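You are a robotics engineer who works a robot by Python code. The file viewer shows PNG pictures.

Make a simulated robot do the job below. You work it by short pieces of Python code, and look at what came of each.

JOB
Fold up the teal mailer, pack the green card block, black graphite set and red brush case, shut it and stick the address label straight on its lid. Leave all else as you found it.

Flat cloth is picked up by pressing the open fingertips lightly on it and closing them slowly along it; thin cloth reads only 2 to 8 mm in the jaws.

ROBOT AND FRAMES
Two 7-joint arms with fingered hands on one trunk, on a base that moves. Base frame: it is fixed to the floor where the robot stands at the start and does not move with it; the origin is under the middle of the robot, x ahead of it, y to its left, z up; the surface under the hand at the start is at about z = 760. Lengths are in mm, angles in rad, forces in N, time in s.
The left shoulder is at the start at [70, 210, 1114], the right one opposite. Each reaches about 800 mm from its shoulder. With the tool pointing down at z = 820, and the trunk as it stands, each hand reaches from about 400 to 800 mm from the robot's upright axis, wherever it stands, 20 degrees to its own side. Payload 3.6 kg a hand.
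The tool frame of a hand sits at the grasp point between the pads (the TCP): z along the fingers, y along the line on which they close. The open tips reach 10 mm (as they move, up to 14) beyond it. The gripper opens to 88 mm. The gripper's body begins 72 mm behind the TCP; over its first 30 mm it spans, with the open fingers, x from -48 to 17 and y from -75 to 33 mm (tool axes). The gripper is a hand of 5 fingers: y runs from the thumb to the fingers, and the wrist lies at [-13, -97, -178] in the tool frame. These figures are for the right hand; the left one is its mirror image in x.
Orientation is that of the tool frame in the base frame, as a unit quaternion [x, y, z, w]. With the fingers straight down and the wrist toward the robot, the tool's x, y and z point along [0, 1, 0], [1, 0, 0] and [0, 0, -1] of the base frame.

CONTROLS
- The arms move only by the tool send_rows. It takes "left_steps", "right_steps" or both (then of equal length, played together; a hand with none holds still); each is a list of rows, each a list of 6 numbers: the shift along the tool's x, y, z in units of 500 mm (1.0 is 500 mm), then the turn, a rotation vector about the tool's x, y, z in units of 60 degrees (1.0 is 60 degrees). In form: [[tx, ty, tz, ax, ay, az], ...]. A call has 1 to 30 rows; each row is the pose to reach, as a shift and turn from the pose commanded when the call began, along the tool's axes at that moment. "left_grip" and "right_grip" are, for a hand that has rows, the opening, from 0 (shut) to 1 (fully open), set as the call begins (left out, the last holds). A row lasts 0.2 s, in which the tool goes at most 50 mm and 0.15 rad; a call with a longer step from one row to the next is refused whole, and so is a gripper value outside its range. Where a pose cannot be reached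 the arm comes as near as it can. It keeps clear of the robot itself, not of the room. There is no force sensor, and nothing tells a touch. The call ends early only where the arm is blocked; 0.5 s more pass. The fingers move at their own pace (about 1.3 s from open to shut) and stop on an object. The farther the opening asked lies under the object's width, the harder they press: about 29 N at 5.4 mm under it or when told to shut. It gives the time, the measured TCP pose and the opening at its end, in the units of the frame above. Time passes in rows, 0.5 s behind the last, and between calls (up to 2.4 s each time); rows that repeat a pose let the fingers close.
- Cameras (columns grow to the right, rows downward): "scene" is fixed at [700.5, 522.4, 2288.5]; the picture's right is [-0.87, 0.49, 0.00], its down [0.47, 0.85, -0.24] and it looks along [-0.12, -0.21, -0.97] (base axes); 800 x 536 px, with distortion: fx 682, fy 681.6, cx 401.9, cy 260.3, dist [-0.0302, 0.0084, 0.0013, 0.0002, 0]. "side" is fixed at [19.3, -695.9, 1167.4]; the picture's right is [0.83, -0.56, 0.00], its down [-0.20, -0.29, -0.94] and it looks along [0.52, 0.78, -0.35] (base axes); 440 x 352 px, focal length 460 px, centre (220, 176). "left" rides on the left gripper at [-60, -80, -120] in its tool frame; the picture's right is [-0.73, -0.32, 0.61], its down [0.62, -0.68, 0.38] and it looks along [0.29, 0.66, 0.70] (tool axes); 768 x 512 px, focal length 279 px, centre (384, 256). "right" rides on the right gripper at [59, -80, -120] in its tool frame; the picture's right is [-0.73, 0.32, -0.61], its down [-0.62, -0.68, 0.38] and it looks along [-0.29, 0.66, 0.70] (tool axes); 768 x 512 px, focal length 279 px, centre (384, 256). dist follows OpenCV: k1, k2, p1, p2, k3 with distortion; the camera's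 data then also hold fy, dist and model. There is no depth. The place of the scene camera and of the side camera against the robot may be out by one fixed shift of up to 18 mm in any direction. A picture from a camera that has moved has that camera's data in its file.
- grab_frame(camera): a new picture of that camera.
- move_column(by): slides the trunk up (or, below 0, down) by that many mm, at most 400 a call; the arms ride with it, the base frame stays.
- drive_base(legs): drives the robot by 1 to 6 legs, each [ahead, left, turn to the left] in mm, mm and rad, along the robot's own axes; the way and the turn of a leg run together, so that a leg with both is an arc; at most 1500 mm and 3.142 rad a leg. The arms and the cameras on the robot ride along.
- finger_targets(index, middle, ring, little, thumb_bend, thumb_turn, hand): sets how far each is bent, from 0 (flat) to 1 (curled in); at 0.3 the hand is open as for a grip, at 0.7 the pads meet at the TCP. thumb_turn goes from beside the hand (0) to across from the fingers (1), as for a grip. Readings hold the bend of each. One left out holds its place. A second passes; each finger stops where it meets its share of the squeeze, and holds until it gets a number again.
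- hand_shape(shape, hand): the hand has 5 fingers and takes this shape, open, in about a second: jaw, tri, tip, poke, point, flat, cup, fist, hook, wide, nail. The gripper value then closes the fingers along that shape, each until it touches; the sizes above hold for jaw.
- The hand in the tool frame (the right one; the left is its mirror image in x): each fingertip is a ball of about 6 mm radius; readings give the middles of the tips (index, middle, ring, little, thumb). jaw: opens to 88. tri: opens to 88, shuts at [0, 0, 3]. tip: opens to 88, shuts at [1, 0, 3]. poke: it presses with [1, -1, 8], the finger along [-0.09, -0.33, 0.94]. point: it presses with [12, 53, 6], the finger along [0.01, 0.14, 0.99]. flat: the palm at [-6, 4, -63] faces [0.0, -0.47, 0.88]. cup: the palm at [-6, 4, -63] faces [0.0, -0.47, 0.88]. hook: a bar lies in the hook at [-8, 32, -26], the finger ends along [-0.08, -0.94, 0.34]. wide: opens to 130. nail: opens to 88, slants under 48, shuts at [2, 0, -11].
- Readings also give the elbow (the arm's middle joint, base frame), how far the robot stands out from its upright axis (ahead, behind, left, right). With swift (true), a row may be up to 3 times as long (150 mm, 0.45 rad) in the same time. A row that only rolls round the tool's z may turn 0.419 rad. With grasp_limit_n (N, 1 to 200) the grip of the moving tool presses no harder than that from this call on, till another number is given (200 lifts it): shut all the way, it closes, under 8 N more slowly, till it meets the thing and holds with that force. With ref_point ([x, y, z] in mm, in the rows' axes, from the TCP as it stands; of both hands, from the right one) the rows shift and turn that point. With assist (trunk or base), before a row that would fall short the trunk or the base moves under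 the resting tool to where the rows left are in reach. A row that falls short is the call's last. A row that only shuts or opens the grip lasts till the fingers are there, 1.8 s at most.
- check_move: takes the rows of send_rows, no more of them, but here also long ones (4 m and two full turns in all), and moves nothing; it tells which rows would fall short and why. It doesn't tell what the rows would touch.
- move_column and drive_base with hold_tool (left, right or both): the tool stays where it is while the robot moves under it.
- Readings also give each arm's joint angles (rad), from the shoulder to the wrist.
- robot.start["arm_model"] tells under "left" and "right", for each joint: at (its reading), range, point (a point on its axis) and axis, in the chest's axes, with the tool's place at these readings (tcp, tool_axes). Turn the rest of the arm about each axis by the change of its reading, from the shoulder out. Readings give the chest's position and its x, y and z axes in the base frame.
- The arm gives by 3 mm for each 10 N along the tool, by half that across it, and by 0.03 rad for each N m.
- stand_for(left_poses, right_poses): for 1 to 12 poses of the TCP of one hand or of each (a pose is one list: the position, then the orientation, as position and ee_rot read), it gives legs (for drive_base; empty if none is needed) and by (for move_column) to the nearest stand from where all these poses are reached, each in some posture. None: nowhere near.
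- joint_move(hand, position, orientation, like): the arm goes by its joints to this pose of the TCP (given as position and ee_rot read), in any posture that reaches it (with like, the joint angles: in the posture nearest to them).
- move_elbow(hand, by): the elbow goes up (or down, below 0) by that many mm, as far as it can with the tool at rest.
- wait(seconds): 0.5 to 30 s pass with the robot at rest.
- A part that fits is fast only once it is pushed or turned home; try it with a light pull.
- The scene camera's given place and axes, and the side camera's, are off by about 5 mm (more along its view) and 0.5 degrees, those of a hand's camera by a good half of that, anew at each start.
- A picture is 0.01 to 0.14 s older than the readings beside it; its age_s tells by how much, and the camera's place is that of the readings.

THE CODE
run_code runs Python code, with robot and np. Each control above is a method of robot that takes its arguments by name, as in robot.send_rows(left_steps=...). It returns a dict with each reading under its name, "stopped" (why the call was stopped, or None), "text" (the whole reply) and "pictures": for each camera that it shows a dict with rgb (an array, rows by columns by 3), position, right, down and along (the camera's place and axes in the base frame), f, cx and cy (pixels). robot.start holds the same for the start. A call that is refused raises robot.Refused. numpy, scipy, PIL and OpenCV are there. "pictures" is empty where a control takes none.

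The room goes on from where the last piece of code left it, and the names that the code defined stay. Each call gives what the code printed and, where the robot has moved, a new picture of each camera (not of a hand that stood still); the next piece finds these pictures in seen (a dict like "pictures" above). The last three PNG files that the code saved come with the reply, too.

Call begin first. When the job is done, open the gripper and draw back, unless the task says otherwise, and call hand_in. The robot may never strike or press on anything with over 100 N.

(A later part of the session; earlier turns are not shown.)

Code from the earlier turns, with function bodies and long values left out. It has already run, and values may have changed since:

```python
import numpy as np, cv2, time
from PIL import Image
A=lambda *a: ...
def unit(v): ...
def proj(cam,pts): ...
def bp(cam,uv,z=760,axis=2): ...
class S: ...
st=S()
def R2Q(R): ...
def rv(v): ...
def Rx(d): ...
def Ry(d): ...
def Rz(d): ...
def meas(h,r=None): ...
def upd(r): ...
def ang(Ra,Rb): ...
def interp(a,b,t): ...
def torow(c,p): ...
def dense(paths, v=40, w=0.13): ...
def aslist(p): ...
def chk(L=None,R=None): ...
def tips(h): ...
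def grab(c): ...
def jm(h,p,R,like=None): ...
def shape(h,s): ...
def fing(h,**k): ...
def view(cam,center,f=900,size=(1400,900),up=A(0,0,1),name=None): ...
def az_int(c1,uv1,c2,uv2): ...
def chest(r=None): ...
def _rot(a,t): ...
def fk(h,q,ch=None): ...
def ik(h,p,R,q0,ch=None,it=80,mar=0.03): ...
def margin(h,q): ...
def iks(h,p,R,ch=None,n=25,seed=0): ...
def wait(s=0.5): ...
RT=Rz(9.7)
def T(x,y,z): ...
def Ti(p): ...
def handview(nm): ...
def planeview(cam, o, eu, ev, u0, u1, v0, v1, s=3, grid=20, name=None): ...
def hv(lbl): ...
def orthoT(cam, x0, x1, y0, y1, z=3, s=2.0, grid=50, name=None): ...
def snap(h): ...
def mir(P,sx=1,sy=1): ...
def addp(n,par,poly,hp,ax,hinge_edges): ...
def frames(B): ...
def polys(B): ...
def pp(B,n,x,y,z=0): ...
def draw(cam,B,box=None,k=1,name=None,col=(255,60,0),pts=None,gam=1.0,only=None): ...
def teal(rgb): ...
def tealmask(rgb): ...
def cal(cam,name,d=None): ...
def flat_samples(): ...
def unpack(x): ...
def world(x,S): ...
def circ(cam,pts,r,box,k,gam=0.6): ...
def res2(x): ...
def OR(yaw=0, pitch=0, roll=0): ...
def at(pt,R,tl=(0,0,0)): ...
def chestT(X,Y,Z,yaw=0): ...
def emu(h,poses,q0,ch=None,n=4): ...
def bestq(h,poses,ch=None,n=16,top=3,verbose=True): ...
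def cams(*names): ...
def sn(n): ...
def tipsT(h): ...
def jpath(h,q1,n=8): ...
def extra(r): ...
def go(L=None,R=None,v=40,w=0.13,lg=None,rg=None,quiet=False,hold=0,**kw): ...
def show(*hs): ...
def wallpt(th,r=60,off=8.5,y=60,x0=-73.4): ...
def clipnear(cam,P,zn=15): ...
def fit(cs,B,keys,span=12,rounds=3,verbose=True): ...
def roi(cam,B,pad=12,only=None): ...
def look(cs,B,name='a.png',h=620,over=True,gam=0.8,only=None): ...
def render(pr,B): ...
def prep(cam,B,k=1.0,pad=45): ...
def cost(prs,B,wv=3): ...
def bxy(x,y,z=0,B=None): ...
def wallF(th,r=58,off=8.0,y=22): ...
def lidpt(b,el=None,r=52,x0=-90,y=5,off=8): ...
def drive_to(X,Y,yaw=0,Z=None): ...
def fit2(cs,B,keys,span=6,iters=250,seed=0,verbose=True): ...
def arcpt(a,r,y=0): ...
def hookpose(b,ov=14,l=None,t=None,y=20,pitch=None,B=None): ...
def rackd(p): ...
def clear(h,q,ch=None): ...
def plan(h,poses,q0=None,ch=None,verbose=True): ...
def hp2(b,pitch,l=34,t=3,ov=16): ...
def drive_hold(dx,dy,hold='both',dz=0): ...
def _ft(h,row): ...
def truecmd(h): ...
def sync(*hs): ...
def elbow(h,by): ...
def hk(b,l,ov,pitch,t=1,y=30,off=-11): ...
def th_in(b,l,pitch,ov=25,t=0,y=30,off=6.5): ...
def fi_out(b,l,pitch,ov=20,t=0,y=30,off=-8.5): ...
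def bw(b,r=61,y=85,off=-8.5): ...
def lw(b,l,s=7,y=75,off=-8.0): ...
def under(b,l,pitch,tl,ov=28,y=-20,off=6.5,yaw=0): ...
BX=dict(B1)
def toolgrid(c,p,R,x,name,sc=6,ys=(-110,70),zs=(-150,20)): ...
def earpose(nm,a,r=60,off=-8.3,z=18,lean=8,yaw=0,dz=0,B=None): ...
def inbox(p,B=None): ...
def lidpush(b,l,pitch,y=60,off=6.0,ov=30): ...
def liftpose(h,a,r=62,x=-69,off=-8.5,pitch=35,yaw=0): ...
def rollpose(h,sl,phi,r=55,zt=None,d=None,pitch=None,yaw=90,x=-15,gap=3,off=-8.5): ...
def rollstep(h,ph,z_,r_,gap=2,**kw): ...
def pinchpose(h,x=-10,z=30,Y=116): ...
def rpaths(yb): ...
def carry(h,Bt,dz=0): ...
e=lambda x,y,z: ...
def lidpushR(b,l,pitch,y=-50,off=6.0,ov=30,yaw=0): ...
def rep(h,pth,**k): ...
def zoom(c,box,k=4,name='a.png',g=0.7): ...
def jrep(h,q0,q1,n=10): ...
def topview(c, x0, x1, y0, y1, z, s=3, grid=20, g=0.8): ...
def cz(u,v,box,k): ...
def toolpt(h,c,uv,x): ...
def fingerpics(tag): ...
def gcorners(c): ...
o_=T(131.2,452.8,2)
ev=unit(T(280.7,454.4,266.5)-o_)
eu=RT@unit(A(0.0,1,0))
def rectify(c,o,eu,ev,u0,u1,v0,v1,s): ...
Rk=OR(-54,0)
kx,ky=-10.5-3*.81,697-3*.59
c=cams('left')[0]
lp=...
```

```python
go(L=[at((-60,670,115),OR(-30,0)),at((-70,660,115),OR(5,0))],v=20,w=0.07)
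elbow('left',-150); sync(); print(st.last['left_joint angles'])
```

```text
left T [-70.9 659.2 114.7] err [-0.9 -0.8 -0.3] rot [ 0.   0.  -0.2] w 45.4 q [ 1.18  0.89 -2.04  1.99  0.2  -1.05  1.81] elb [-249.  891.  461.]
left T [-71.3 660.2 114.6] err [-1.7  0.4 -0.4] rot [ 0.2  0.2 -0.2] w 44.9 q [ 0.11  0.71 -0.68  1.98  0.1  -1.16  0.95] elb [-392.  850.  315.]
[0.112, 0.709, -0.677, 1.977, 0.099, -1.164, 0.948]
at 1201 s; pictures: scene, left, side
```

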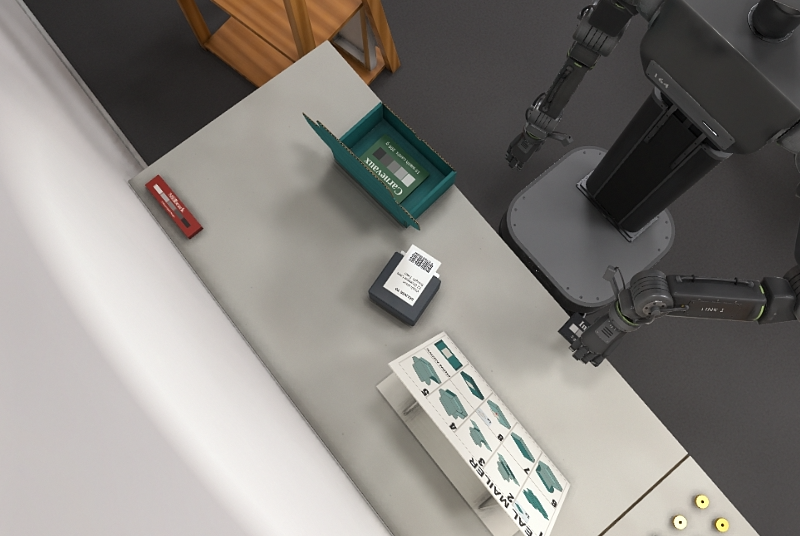

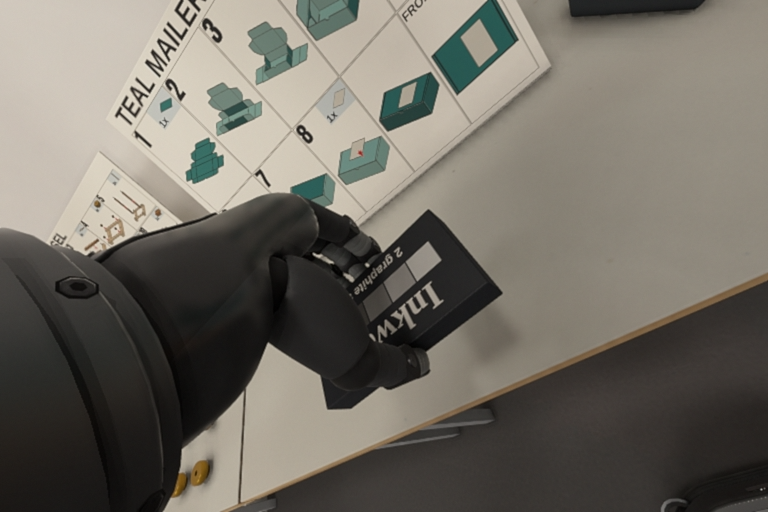

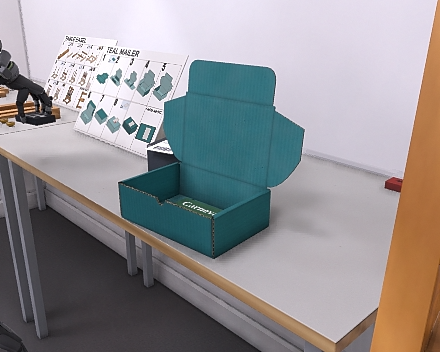

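```python
drive_to(-510,120)
Rb=OR(BX['th'],-2)
lp=[at(bxy(-30,150,112),OR(4,2)),at(bxy(-20,-4,105),OR(BX['th'],1))]
rep('left',lp+[at(bxy(-21,-4,26),Rb)]); go(L=lp,v=22)
cs=cams('side','scene','left'); B1=fit2(cs,BX,['x','y','th'],span=2,iters=100); look(cs,B1)
```

```text
[]
chest [-510.58  121.77  556.9 ] 0.212169855763241
left T [-71.9 322.9 113.5] err [ 0.  -1.  -1.4] rot [0. 0. 0.] w 44.9 q [ 0.11  0.71 -0.68  1.98  0.1  -1.16  0.95] elb [-393.  518.  314.]
right T [-399.1 -114.8 -221.5] err [-0.6 -0.6 -0.2] rot [-0.   0.1 -0. ] w 82.0 q [-0.31  0.18 -0.3   0.76  0.01 -0.2   0.29] elb [-505. -133.  259.]
left err 0.1/0.0 margins [1.3  0.39 1.62 0.57 2.59 0.07 1.87] rack 999 end q [ 0.35 -0.01 -0.95  1.2  -0.27 -1.12  1.13] elb [-322.  303.  275.]
  q5 [0.0, -0.1, -0.2, -0.2, -0.3, -0.3] q6 [-1.2, -1.3, -1.3, -1.3, -1.3, -1.1]
left T [-42.5  83.2 105.9] err [-0.4 -1.4  0.9] rot [ 0.  -0.3 -0.4] w 44.9 q [ 0.34  0.04 -0.94  1.53 -0.28 -1.35  1.05] elb [-326.  321.  272.]
{'x': -22.7, 'y': 90.0, 'th': 5.0} 3860
at 1210 s; pictures: scene, right, left, side, a.png
```

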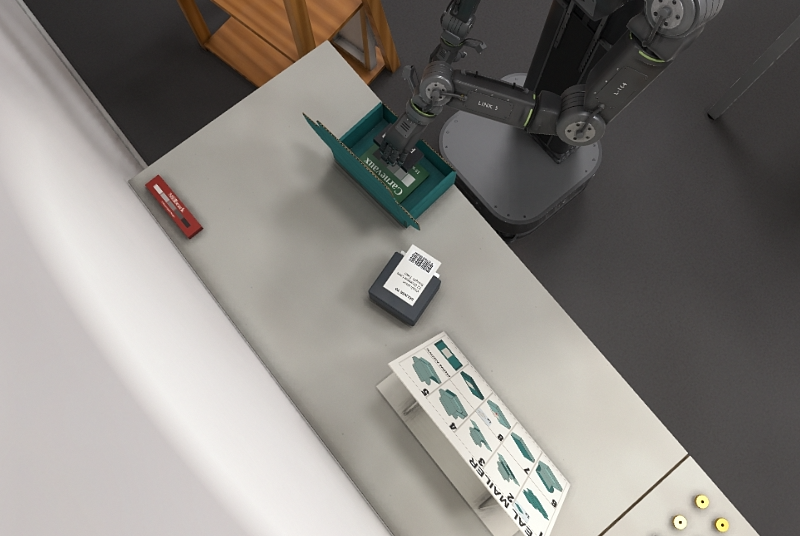

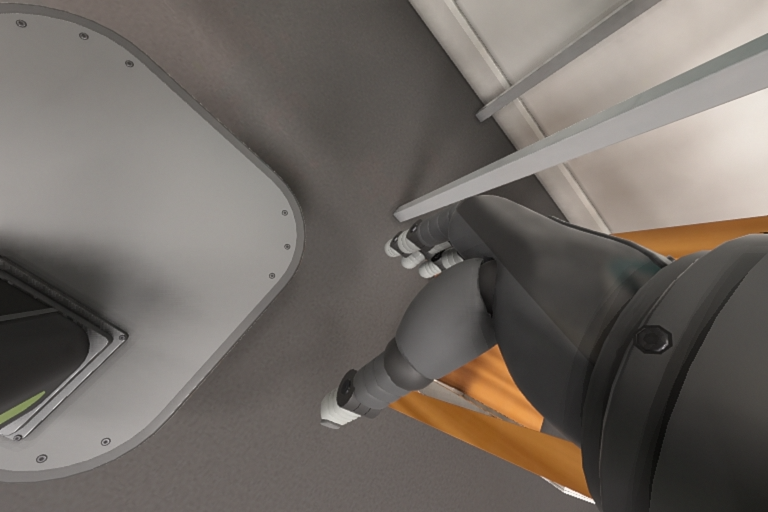

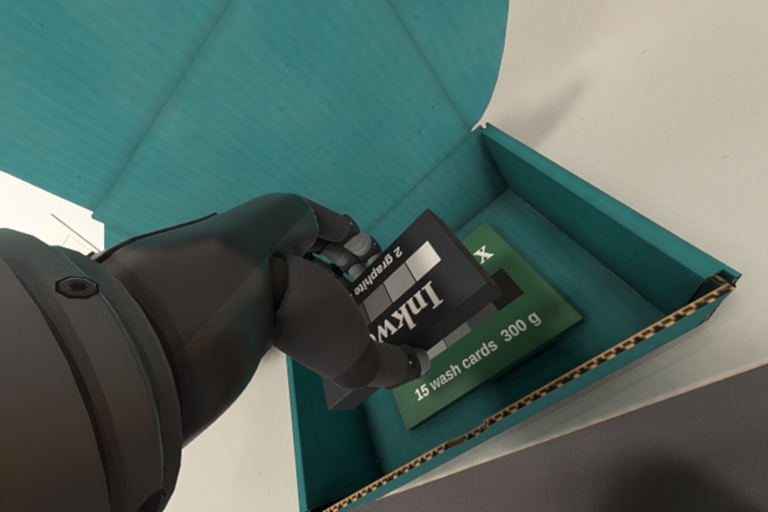

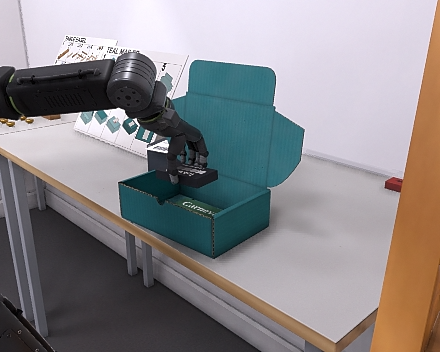

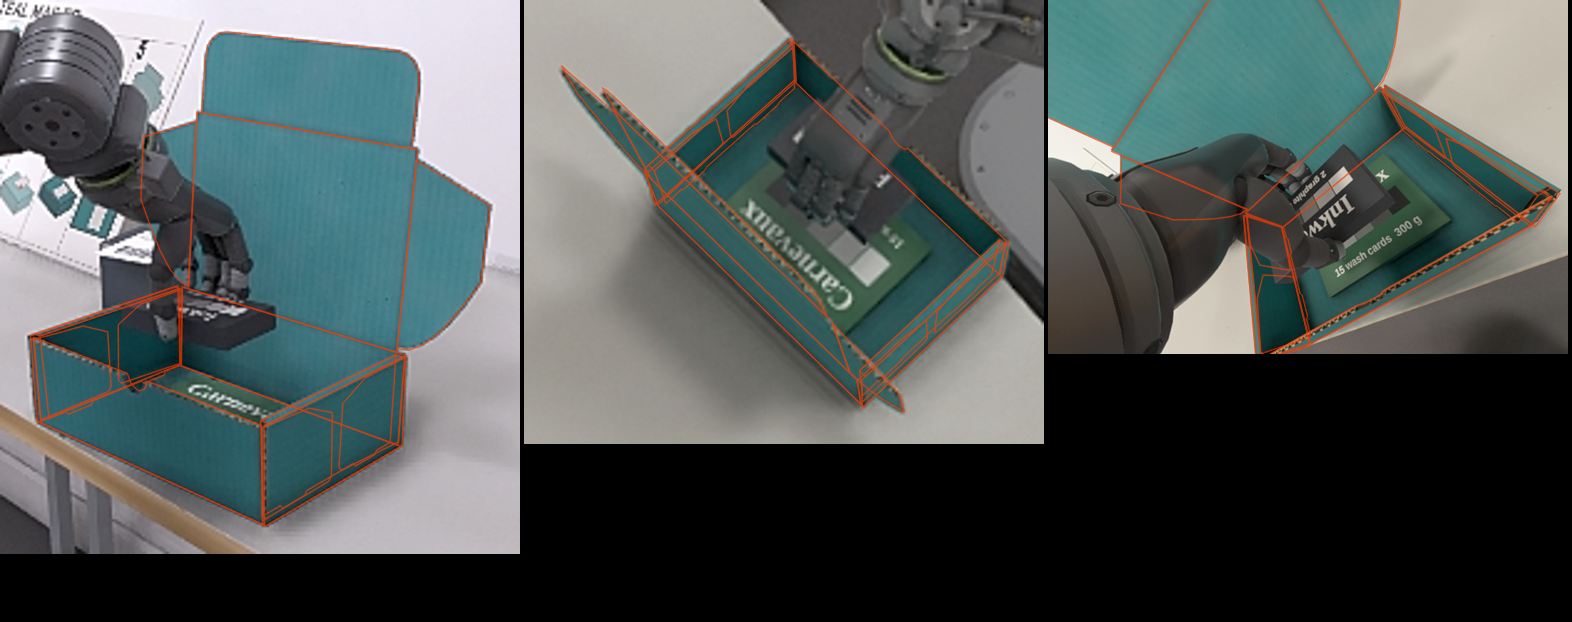

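```python
Rb=OR(BX['th'],-2)
go(L=[at(bxy(-15,-4,60),Rb),at(bxy(-17,-4,34),Rb)],v=12,quiet=True); go(L=[at(bxy(-22,-4,29),Rb),at(bxy(-22,-4,25.5),Rb)],v=3)
go(lg=0.70,hold=3,quiet=True,grasp_limit_n=200); print([np.round(inbox(t_),1).tolist() for t_ in tips('left')])
go(L=[at(bxy(-21,-4,50),Rb)],v=7,quiet=True); go(L=[at(bxy(-15,0,110),OR(BX['th'],3)),at(bxy(-40,60,120),OR(0,5))],v=20)
cs=cams('side','scene','left'); B1=fit2(cs,BX,['x','y','th','f'],span=2,iters=150); look(cs,B1)
```

```text
left T [-43.8  85.3  26.9] err [0.3 0.9 1.4] rot [ 0.4 -0.1 -0.1] w 44.9 q [ 0.34 -0.01 -0.95  1.22 -0.28 -1.13  1.13] elb [-322.  304.  272.]
[[14.4, -8.4, 20.3], [15.5, 5.6, 20.5], [14.3, 19.6, 24.1], [13.7, 33.1, 34.8], [-61.0, -2.4, 22.9]]
left T [-68.3 149.  120.6] err [-0.8  2.4  0.6] rot [-0.   0.   0.1] w 62.9 q [ 0.23  0.28 -0.92  1.83 -0.25 -1.32  0.99] elb [-354.  393.  266.]
{'x': -22.6, 'y': 89.8, 'th': 5.0, 'f': 90.0} 3460
at 1222 s; pictures: scene, left, side, a.png
```

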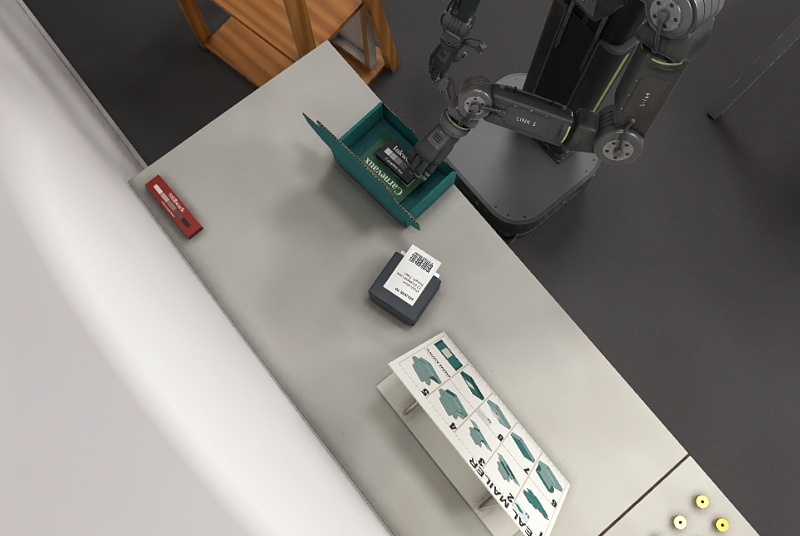

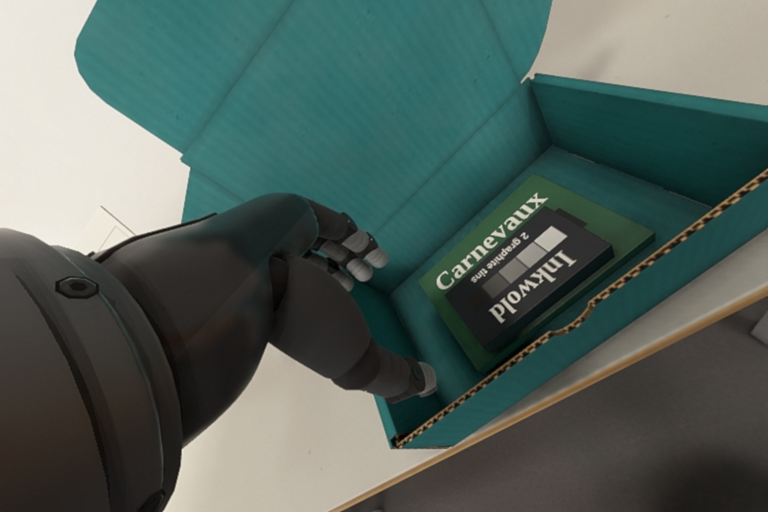

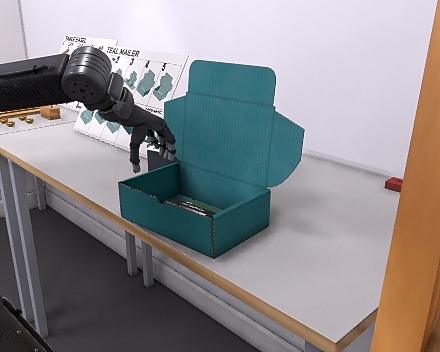

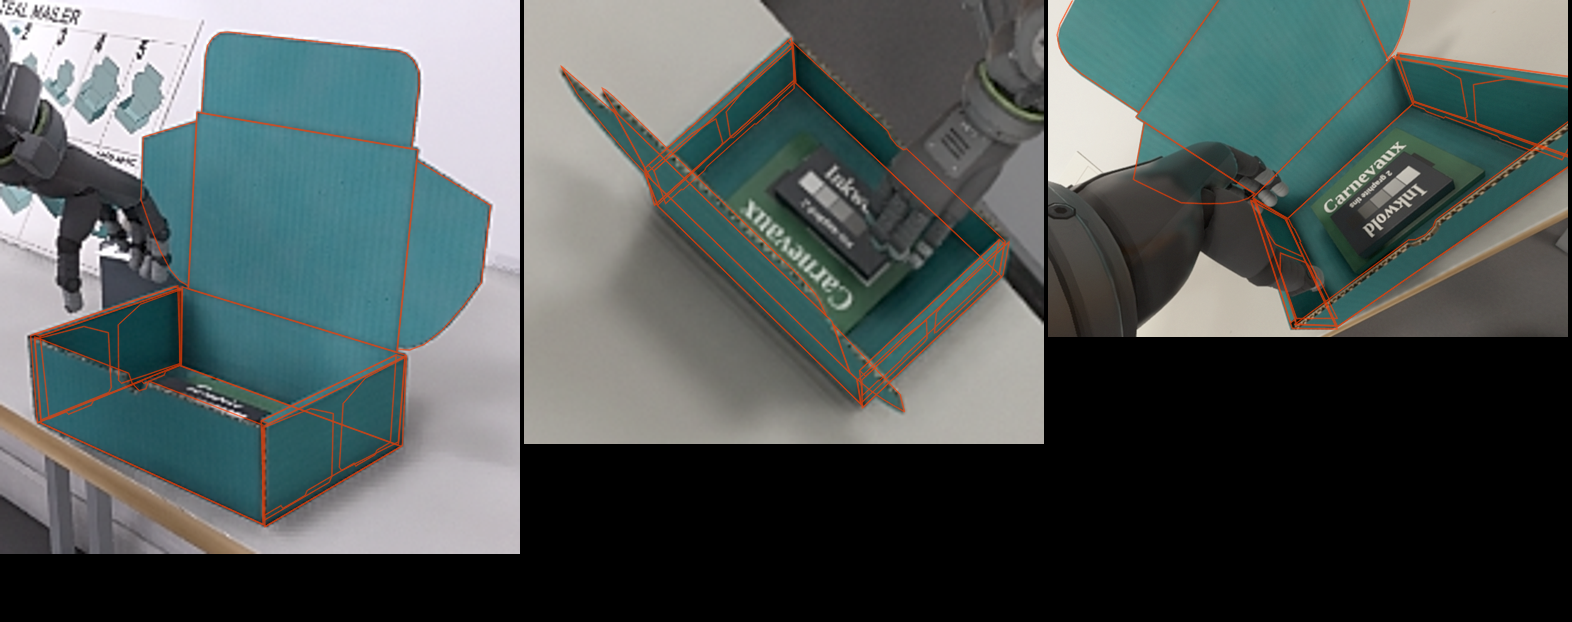

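```python
c=cs[2]
for uv in ((544,208),(444,294),(612,246),(485,349)): print(np.round(inbox(bp(c,uv,760+33)),1))
Rr_=OR(2,6)
for cx,cy,cz in ((-260,150,470),(-260,180,470),(-240,180,470),(-240,200,450)):
    ch=chestT(cx,cy,cz); print(cx,cy,cz,end=' ')
    o=plan('right',[at((390,-166,70),OR(2,10)),at((429,-166,60),Rr_),at((429,-166,11),Rr_),at((429,-166,50),Rr_),at((380,-166,70),OR(2,10))],ch=ch,q0=np.array([.8,.4,-.7,1.1,.5,-.8,.4]))
    print('   ',[int(clear('right',oo[4],ch)) for oo in o[0]],[np.round(oo[3]).astype(int).tolist() for oo in o[0]][-1])
    q=o[0][-1][4]; print('   drive-by',[int(clear('right',q,chestT(x_,cy,cz))) for x_ in range(-600,cx+1,40)])
QHL=np.array([-0.55,0.18,-0.3,0.75,0.0,-0.2,0.3]); p,R,Ps,_=fk('left',QHL,chestT(-240,180,470)); print(Ti(p),[np.round(Ti(x_)) for x_ in Ps])
```

```text
[  7.7 -49.   33. ]
[ 7.7 53.1 33. ]
[-46.3 -51.   33. ]
[-49.1  51.8  33. ]
-260 150 470 right err 0.0/0.0 margins [1.78 0.73 1.8  0.36 1.9  0.64 2.61] rack 23 end q [ 0.63  0.68 -0.73  1.23  0.6  -0.67  0.4 ] elb [ -28. -240.  280.]
    [88, 60, 37, 99, 141, 104, 22] [-28, -240, 280]
   drive-by [78, 72, 58, 52, 39, 28, 16, 15, 17]
-260 180 470 right err 59.5/4.7 margins [1.8  0.68 1.84 0.   1.54 0.64 2.15] rack 56 end q [ 1.08  0.32 -0.51  0.04  1.32 -0.51 -0.86] elb [  80. -113.  352.]
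    [118, 94, 73, 55, 121, 177, 188, 176] [80, -113, 352]
   drive-by [61, 80, 94, 108, 122, 135, 146, 158, 171]
-240 180 470 right err 0.0/0.0 margins [1.71 0.87 1.82 0.57 1.92 0.63 2.62] rack 31 end q [ 0.56  0.77 -0.69  1.29  0.66 -0.65  0.36] elb [ -29. -231.  284.]
    [122, 93, 66, 43, 100, 135, 105, 30] [-29, -231, 284]
   drive-by [84, 76, 69, 59, 52, 44, 30, 24, 24, 30]
-240 200 450 right err 0.0/0.0 margins [1.72 0.9  1.86 0.64 1.9  0.62 2.63] rack 39 end q [ 0.57  0.81 -0.66  1.3   0.74 -0.67  0.29] elb [ -32. -222.  274.]
    [136, 104, 75, 50, 106, 136, 110, 38] [-32, -222, 274]
   drive-by [84, 78, 74, 64, 59, 51, 40, 34, 34, 38]
[-321.75  415.45 -294.33] [array([-173.,  321.,  470.]), array([-173.,  389.,  471.]), array([-220.,  406.,  393.]), array([-307.,  436.,  197.]), array([-319.,  439.,  100.]), array([-287.,  426.,  -95.]), array([-288.,  426., -150.])]
at 1222 s; pictures: none, as the robot has not moved
```

```python
for cx,cy,cz in ((-240,210,450),(-230,230,450),(-220,250,440)):
    ch=chestT(cx,cy,cz); print(cx,cy,cz,end=' ')
    o=plan('right',[at((415,-185,70),OR(0,10)),at((429,-166,60),Rr_),at((429,-166,11),Rr_),at((429,-166,50),Rr_),at((415,-185,70),OR(0,10))],ch=ch,q0=np.array([.7,.6,-.7,1.0,.7,-.6,.3]))
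    print('   ',[int(clear('right',oo[4],ch)) for oo in o[0]],[np.round(oo[3]).astype(int).tolist() for oo in o[0]][-1])
    q=o[0][-1][4]; print('   drive-by',[int(clear('right',q,chestT(x_,cy,cz))) for x_ in range(-760,cx+1,40)])
print(ik('left',*fk('left',QHL)[:2],QHL)[0]); jrep('left',st.last['left_joint angles'],QHL,6)
```

```text
-240 210 450 right err 0.0/0.0 margins [1.87 0.94 1.8  0.59 1.81 0.75 2.8 ] rack 76 end q [ 0.73  0.75 -0.74  1.04  0.88 -0.61  0.14] elb [   2. -196.  287.]
    [77, 111, 144, 116, 75] [2, -196, 287]
   drive-by [88, 82, 74, 70, 70, 72, 70, 69, 66, 66, 59, 59, 62, 75]
-230 230 450 right err 0.0/0.0 margins [1.85 0.98 1.81 0.62 1.76 0.76 2.75] rack 85 end q [ 0.71  0.79 -0.73  1.04  0.95 -0.59  0.08] elb [   3. -186.  290.]
    [109, 86, 119, 151, 123, 84] [3, -186, 290]
   drive-by [90, 83, 76, 70, 70, 72, 74, 74, 74, 74, 69, 69, 70, 80]
-220 250 440 right err 0.0/0.0 margins [1.83 1.05 1.83 0.69 1.73 0.74 2.75] rack 91 end q [ 0.69  0.85 -0.71  1.08  1.01 -0.6   0.04] elb [   2. -179.  286.]
    [122, 92, 123, 152, 127, 91] [2, -179, 286]
   drive-by [92, 85, 77, 71, 70, 70, 76, 78, 78, 79, 78, 77, 77, 84]
[-0.55  0.18 -0.3   0.75  0.   -0.2   0.3 ]
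   [-69. 148. 121.] elb [-357.  393.  267.] cam [-159.   89.  233.] z [ 0.1  0.  -1. ] rack 
   [-99. 175.  35.] elb [-393.  390.  258.] cam [-175.  116.  157.] z [-0.  0. -1.] rack 
   [-154.  208.  -48.] elb [-430.  387.  253.] cam [-214.  150.   83.] z [-0.2  0.  -1. ] rack 
   [-234.  245. -121.] elb [-467.  385.  254.] cam [-277.  188.   18.] z [-0.3  0.  -0.9] rack 
   [-337.  283. -176.] elb [-505.  382.  258.] cam [-363.  227.  -33.] z [-0.4  0.  -0.9] rack 
   [-459.  322. -207.] elb [-542.  380.  268.] cam [-467.  265.  -62.] z [-0.5  0.  -0.8] rack 
   [-593.  357. -209.] elb [-577.  377.  283.] cam [-583.  298.  -65.] z [-0.6  0.  -0.8] rack
at 1222 s; pictures: none, as the robot has not moved
```

```python
import inspect
sc,sd=cams('scene','side')
zoom(sc,(150,60,700,536),2,'a.png'); zoom(sd,(0,0,440,352),2,'b.png')
show(); print(Ti(st.last['chest position']))
print(st.last.keys())
print(OR(0,0),OR(0,10))
```

```text
left T [-68.3 149.  120.6] err [-0.8  2.4  0.6] rot [-0.   0.   0.1] w 62.9 q [ 0.23  0.28 -0.92  1.83 -0.25 -1.32  0.99] elb [-354.  393.  266.]
right T [-399.1 -115.  -221.6] err [-0.5 -0.9 -0.3] rot [-0.   0.1 -0. ] w 82.0 q [-0.31  0.19 -0.3   0.76  0.01 -0.2   0.29] elb [-508. -137.  258.]
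[-509.68  121.72  555.5 ]
dict_keys(['stopped', 'text', 'time_s', 'left_position', 'left_ee_rot', 'left_grip_width', 'left_shape', 'left_bend', 'left_fingertips', 'left_joint angles', 'left_elbow', 'right_position', 'right_ee_rot', 'right_grip_width', 'right_shape', 'right_bend', 'right_fingertips', 'right_joint angles', 'right_elbow', 'trunk travel left (down, up)', 'robot x, y, heading', 'stands out', 'chest position', 'chest axes', 'pictures', 'arm_model', "left joints allow a turn about the tool's z of", "right joints allow a turn about the tool's z of", 'right hand out of reach, approached as far as the arm can', 'left hand out of reach, approached as far as the arm can'])
[[-0.17  0.99  0.  ]
 [ 0.99  0.17  0.  ]
 [ 0.    0.   -1.  ]] [[-0.17  0.97  0.17]
 [ 0.99  0.17  0.03]
 [ 0.    0.17 -0.98]]
at 1224 s; pictures: a.png, b.png
```

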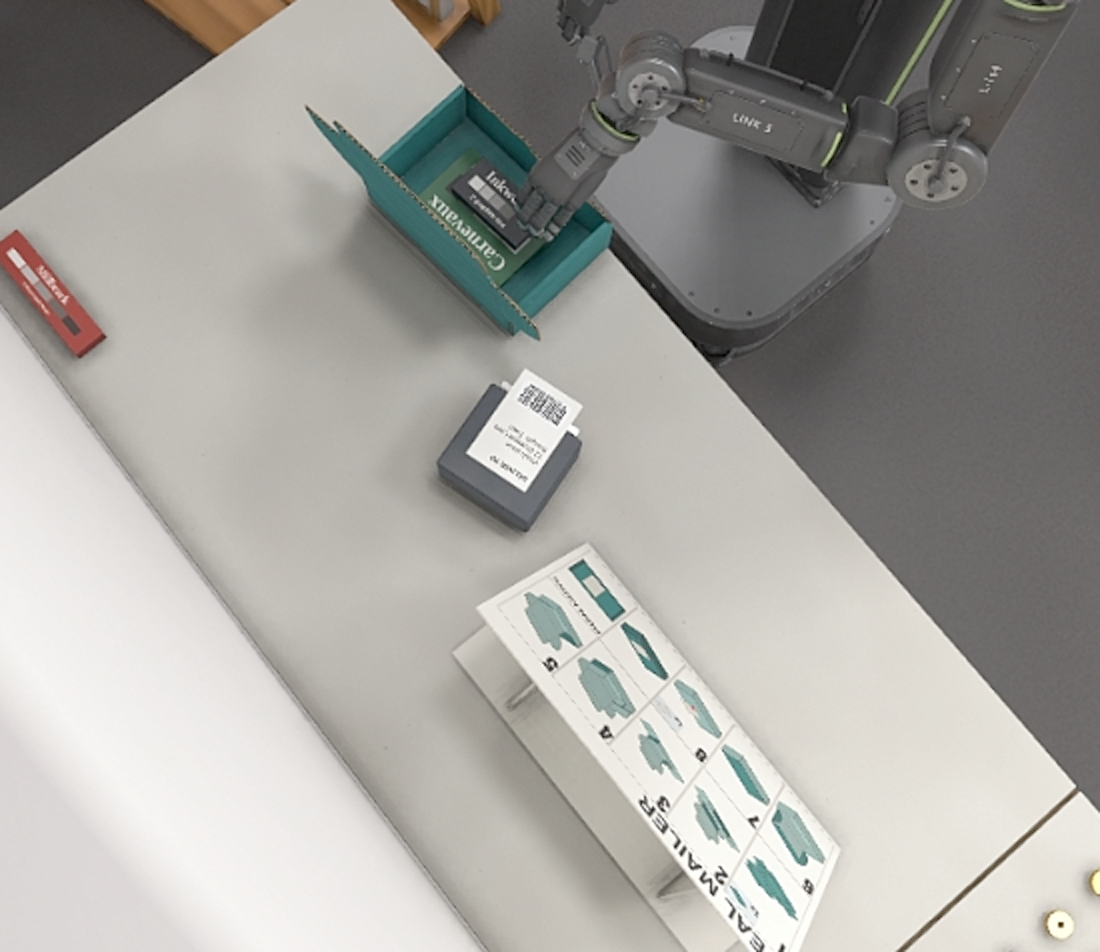

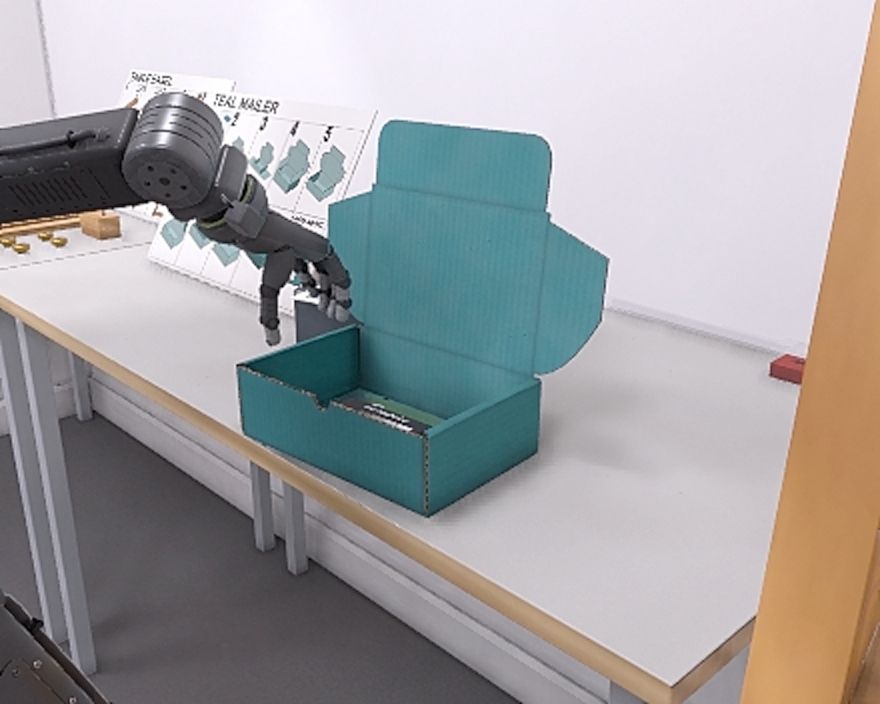

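```python
drive_to(-760,230,0)
QHL=[-0.55,.18,-.3,.75,0,-.2,.3]
print('left'); jrep('left',st.last['left_joint angles'],QHL,8)
qS=[.71,.79,-.73,1.04,.95,-.59,.08]
print('right'); jrep('right',st.last['right_joint angles'],qS,8)
print(st.last['stands out'])
```

```text
[]
chest [-755.56  236.48  555.3 ] 0.04028251722399645
left T [-313.5  263.3  119.7] err [-0.2  1.   0.1] rot [-0.  -0.  -0.1] w 62.9 q [ 0.23  0.28 -0.92  1.83 -0.25 -1.32  0.99] elb [-601.  508.  267.]
right T [-644.5   -0.2 -222. ] err [ 0.1 -0.2 -0.9] rot [-0.   0.1 -0. ] w 82.0 q [-0.31  0.19 -0.3   0.76  0.01 -0.2   0.29] elb [-752.  -21.  258.]
left
   [-315.  264.  120.] elb [-603.  508.  267.] cam [-405.  204.  232.] z [ 0.1  0.  -1. ] rack 
   [-335.  283.   55.] elb [-630.  506.  259.] cam [-415.  223.  175.] z [-0.  0. -1.] rack 
   [-369.  306.   -8.] elb [-657.  504.  255.] cam [-438.  247.  119.] z [-0.1  0.  -1. ] rack 
   [-418.  332.  -68.] elb [-685.  501.  253.] cam [-474.  274.   65.] z [-0.2  0.  -1. ] rack 
   [-480.  360. -121.] elb [-713.  499.  253.] cam [-523.  303.   17.] z [-0.3  0.  -0.9] rack 
   [-556.  389. -164.] elb [-741.  498.  257.] cam [-585.  332.  -22.] z [-0.4  0.  -0.9] rack 
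   [-642.  418. -195.] elb [-769.  496.  263.] cam [-659.  361.  -50.] z [-0.5  0.  -0.9] rack 
   [-737.  446. -210.] elb [-797.  494.  271.] cam [-741.  388.  -65.] z [-0.6  0.  -0.8] rack 
   [-839.  472. -209.] elb [-823.  492.  282.] cam [-829.  412.  -65.] z [-0.6  0.  -0.8] rack 
right
   [-645.   -0. -222.] elb [-752.  -23.  258.] cam [-672.   58.  -80.] z [-0.4 -0.  -0.9] rack 461
   [-548.  -30. -205.] elb [-714.  -44.  256.] cam [-588.   32.  -67.] z [-0.3 -0.  -0.9] rack 392
   [-457.  -56. -176.] elb [-676.  -65.  261.] cam [-508.    7.  -42.] z [-0.2 -0.  -1. ] rack 328
   [-374.  -81. -135.] elb [-640.  -86.  272.] cam [-435.  -17.   -6.] z [-0.2 -0.  -1. ] rack 275
   [-299. -103.  -84.] elb [-607. -106.  288.] cam [-370.  -39.   39.] z [-0.1 -0.  -1. ] rack 227
   [-235. -124.  -26.] elb [-577. -125.  310.] cam [-314.  -60.   92.] z [-0. -0. -1.] rack 184
   [-181. -143.   38.] elb [-553. -144.  335.] cam [-268.  -80.  151.] z [ 0.1 -0.  -1. ] rack 147
   [-139. -160.  105.] elb [-534. -162.  364.] cam [-233.  -99.  214.] z [ 0.1 -0.  -1. ] rack 119
   [-108. -176.  175.] elb [-521. -179.  395.] cam [-208. -117.  279.] z [ 0.2  0.  -1. ] rack 98
[501.0, 267.0, 339.0, 320.0]
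at 1229 s; pictures: scene, right, left, side
```

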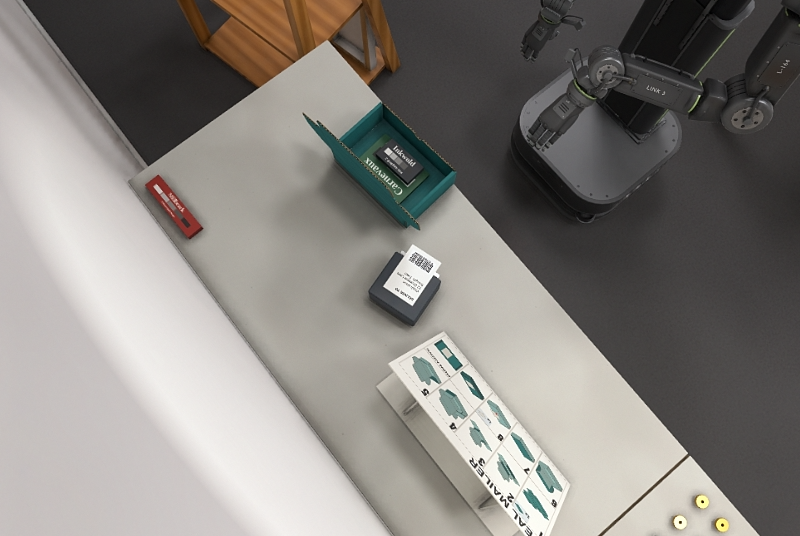

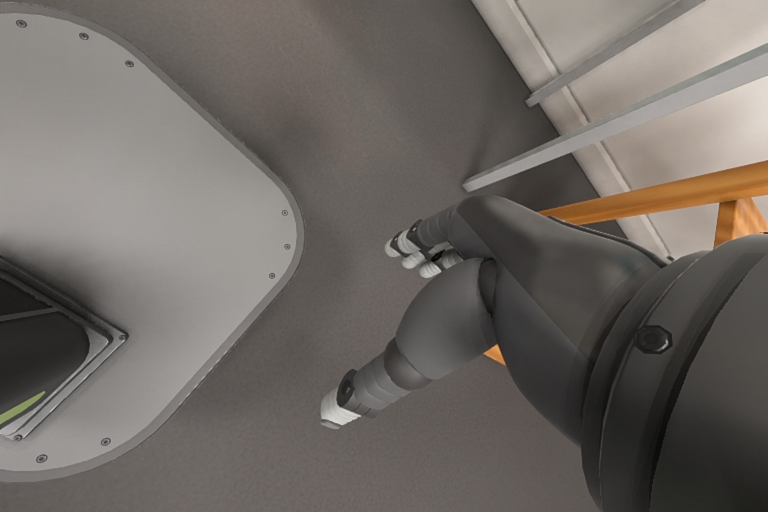

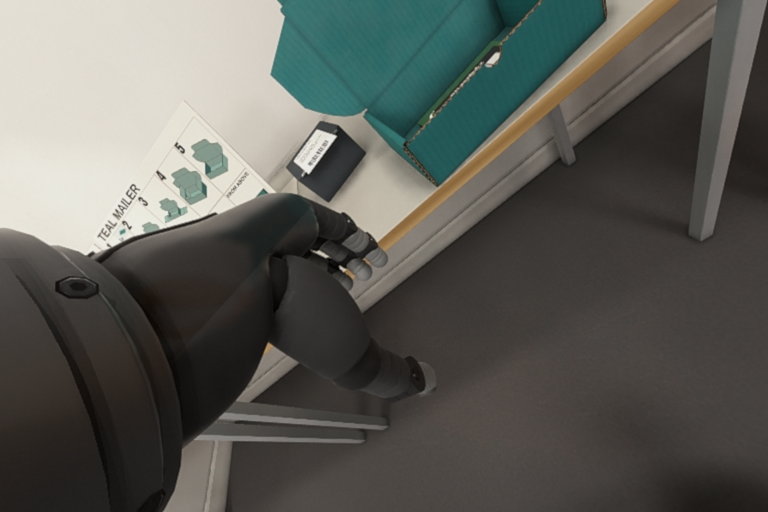

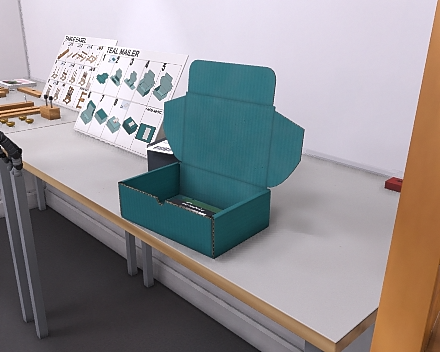

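```python
drive_to(-830,230,0)
p,R,_,_=fk('left',QHL); jm('left',p,R,like=QHL); sync()
ch=Ti(st.last['chest position'])
pS=T(ch[0]+645,ch[1]-415,70+ch[2]-450); RS=OR(0,10)
q=ik('right',pS,RS,qS)[0]; print(np.round(q,2))
jm('right',pS,RS,like=[float(a) for a in q]); sync(); show()
print(st.last['stands out'], Ti(st.last['chest position']))
```

```text
[]
chest [-829.21  231.12  556.3 ] -0.01701326228908684
left T [-386.9  257.9  120.3] err [ 0.1 -0.6  0.7] rot [-0.  -0.  -0.1] w 62.9 q [ 0.23  0.28 -0.92  1.83 -0.25 -1.32  0.99] elb [-675.  506.  268.]
right T [-719.5   -4.2 -220.9] err [-1.1 -0.2  0.2] rot [ 0. -0. -0.] w 82.0 q [-0.31  0.19 -0.3   0.76  0.01 -0.2   0.29] elb [-824.  -26.  257.]
left T [-909.6  466.2 -208.2] err [ 2.4 -0.4 -0.3] rot [-0.  -0.1  0.2] w 62.9 q [-0.55  0.18 -0.29  0.75 -0.02 -0.2   0.32] elb [-897.  486.  286.]
[ 0.7   0.8  -0.73  1.05  0.95 -0.59  0.09]
right T [-185.5 -184.4  175.9] err [ 0.2 -1.3 -0.1] rot [ 0.2  0.1 -0.2] w 82.0 q [ 0.7   0.81 -0.74  1.07  0.95 -0.59  0.1 ] elb [-595. -192.  398.]
left T [-910.4  466.  -208.5] err [ 1.4 -0.8 -0.5] rot [ 0.1 -0.1 -0.1] w 62.9 q [-0.55  0.18 -0.3   0.75 -0.02 -0.2   0.32] elb [-896.  487.  281.]
right T [-185.5 -184.4  175.9] err [ 0.5 -1.7  0. ] rot [ 0.2  0.1 -0.2] w 82.0 q [ 0.7   0.81 -0.74  1.07  0.95 -0.59  0.1 ] elb [-595. -192.  398.]
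[705.0, 267.0, 315.0, 501.0] [-829.02  229.87  557.3 ]
at 1239 s; pictures: scene, right, left, side
```

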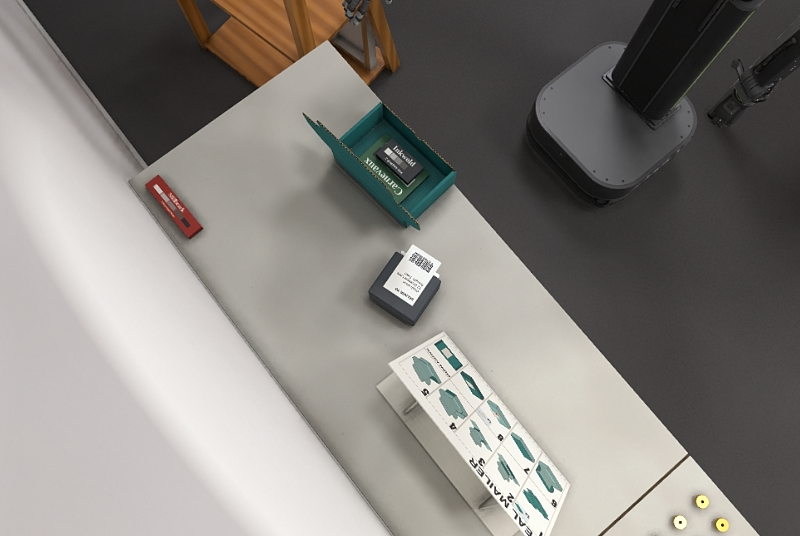

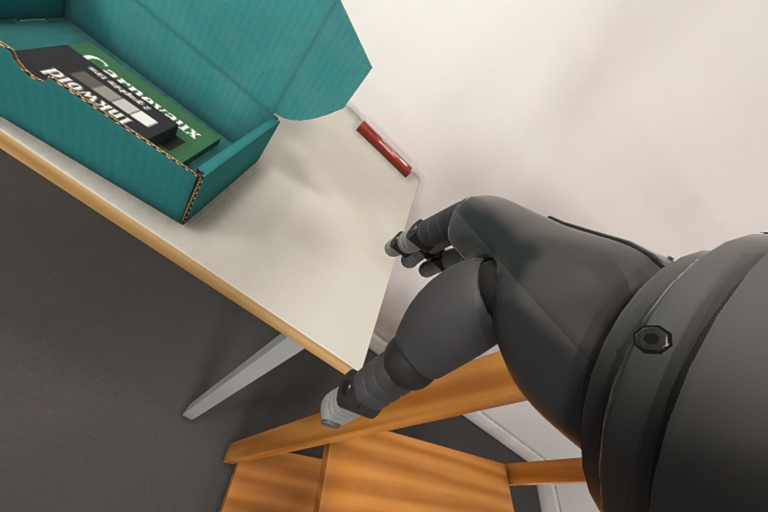

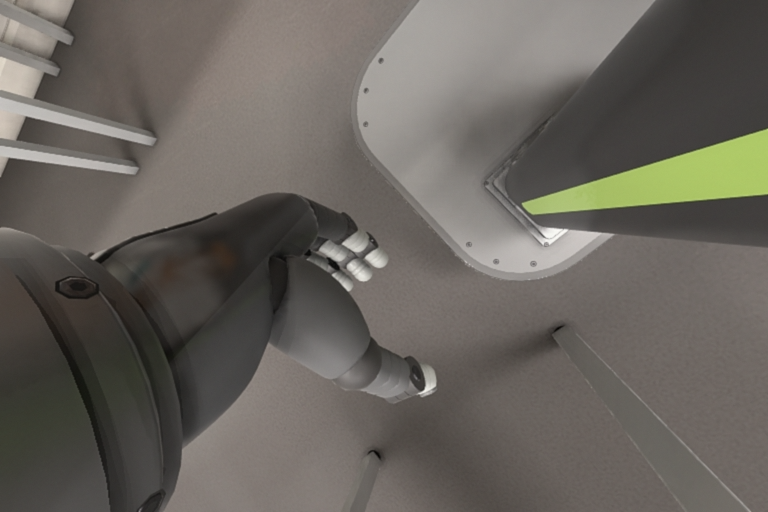

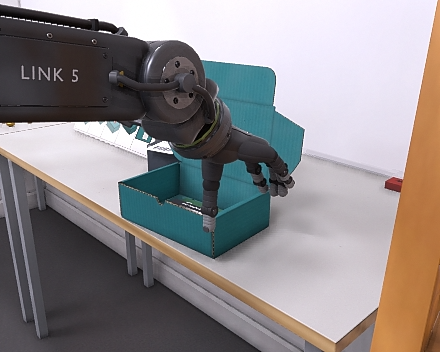

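```python
r=upd(robot.move_column(by=-80.0)); wait(); sync()
drive_to(-480,230,0)
print('rack',clear('right',st.last['right_joint angles']))
```

```text
[]
chest [-481.17  232.09  477.8 ] 0.212169855763241
left T [-562.6  467.4 -287.4] err [ 0.9 -0.   0.7] rot [-0.  -0.1 -0. ] w 62.9 q [-0.55  0.17 -0.28  0.75 -0.01 -0.2   0.29] elb [-548.  489.  203.]
right T [ 164.  -180.8   95.5] err [-0.4 -0.5 -0.4] rot [ 0.  -0.1 -0.1] w 82.0 q [ 0.7   0.81 -0.74  1.07  0.95 -0.58  0.11] elb [-247. -186.  318.]
rack 75.24993896484375
at 1247 s; pictures: scene, right, left, side
```

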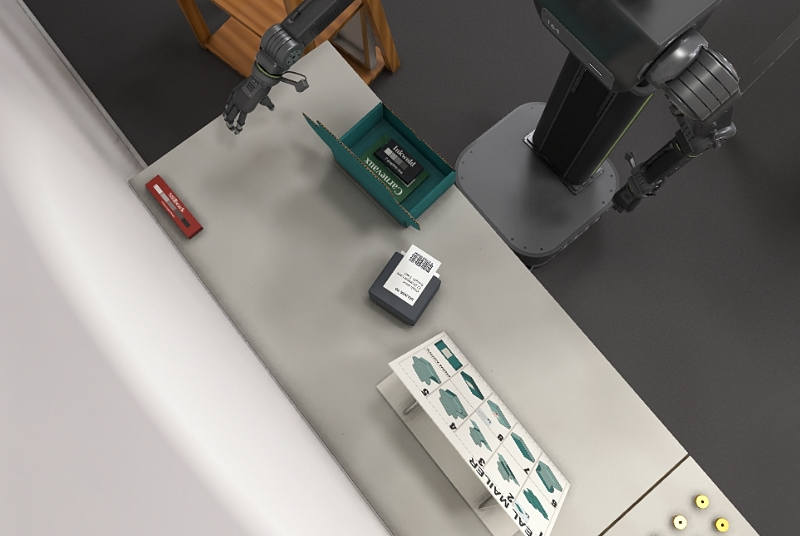

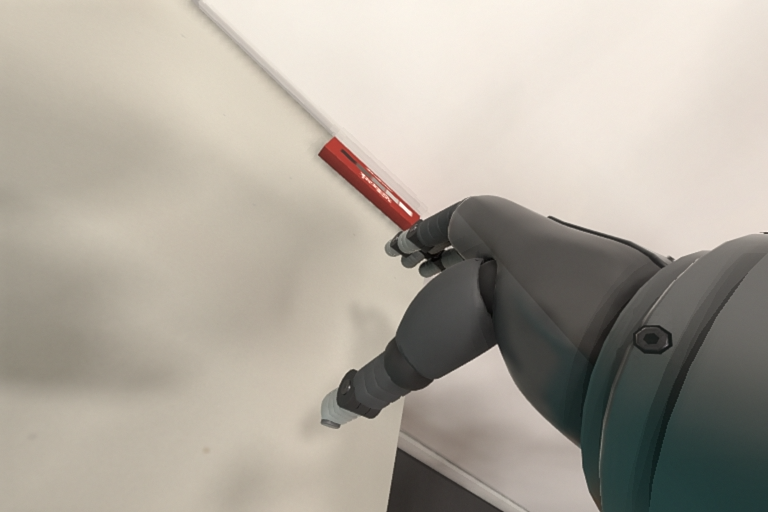

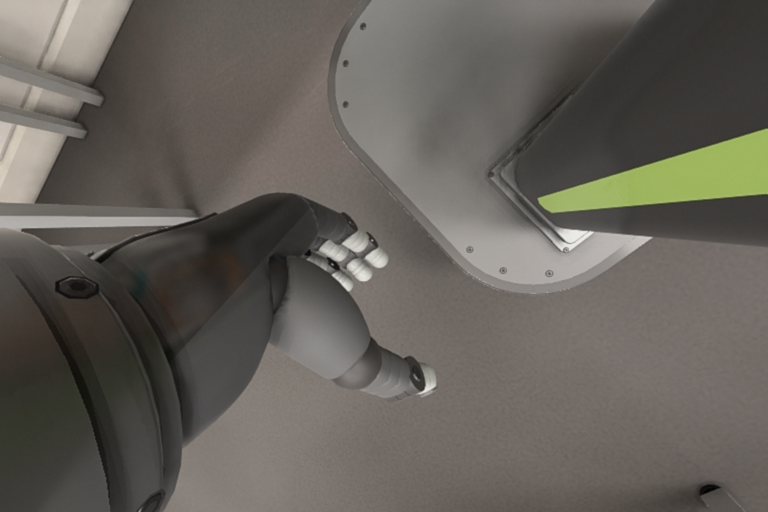

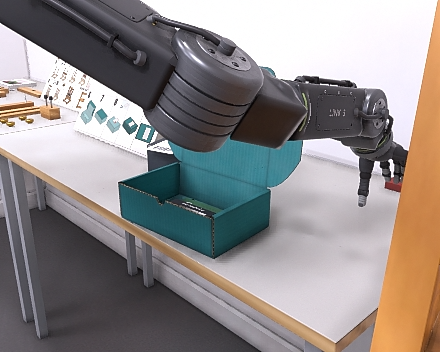

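```python
r1=cams('right')[0]
go(rg=0.62,quiet=True)
drive_to(-320,230,0)
print('rack',clear('right',st.last['right_joint angles']))
r2,sc=cams('right','scene')
a=topview(r2,380,500,-280,-60,19,4); b=topview(sc,380,500,-280,-60,19,4)
Image.fromarray(np.vstack([a,b])).save('a.png')
```

```text
[]
chest [-320.69  226.67  477.8 ] 0.2694656352763243
left T [-402.1  462.  -287.3] err [ 1.1 -0.2  0.8] rot [ 0.1  0.2 -0. ] w 62.9 q [-0.55  0.17 -0.28  0.75 -0.01 -0.2   0.29] elb [-389.  480.  203.]
right T [ 324.5 -186.2   96.9] err [-0.2 -0.   1.4] rot [-0.1  0.   0.1] w 54.2 q [ 0.7   0.81 -0.74  1.07  0.95 -0.59  0.11] elb [ -87. -190.  319.]
rack 62.81427001953125
at 1253 s; pictures: scene, right, left, side, a.png
```

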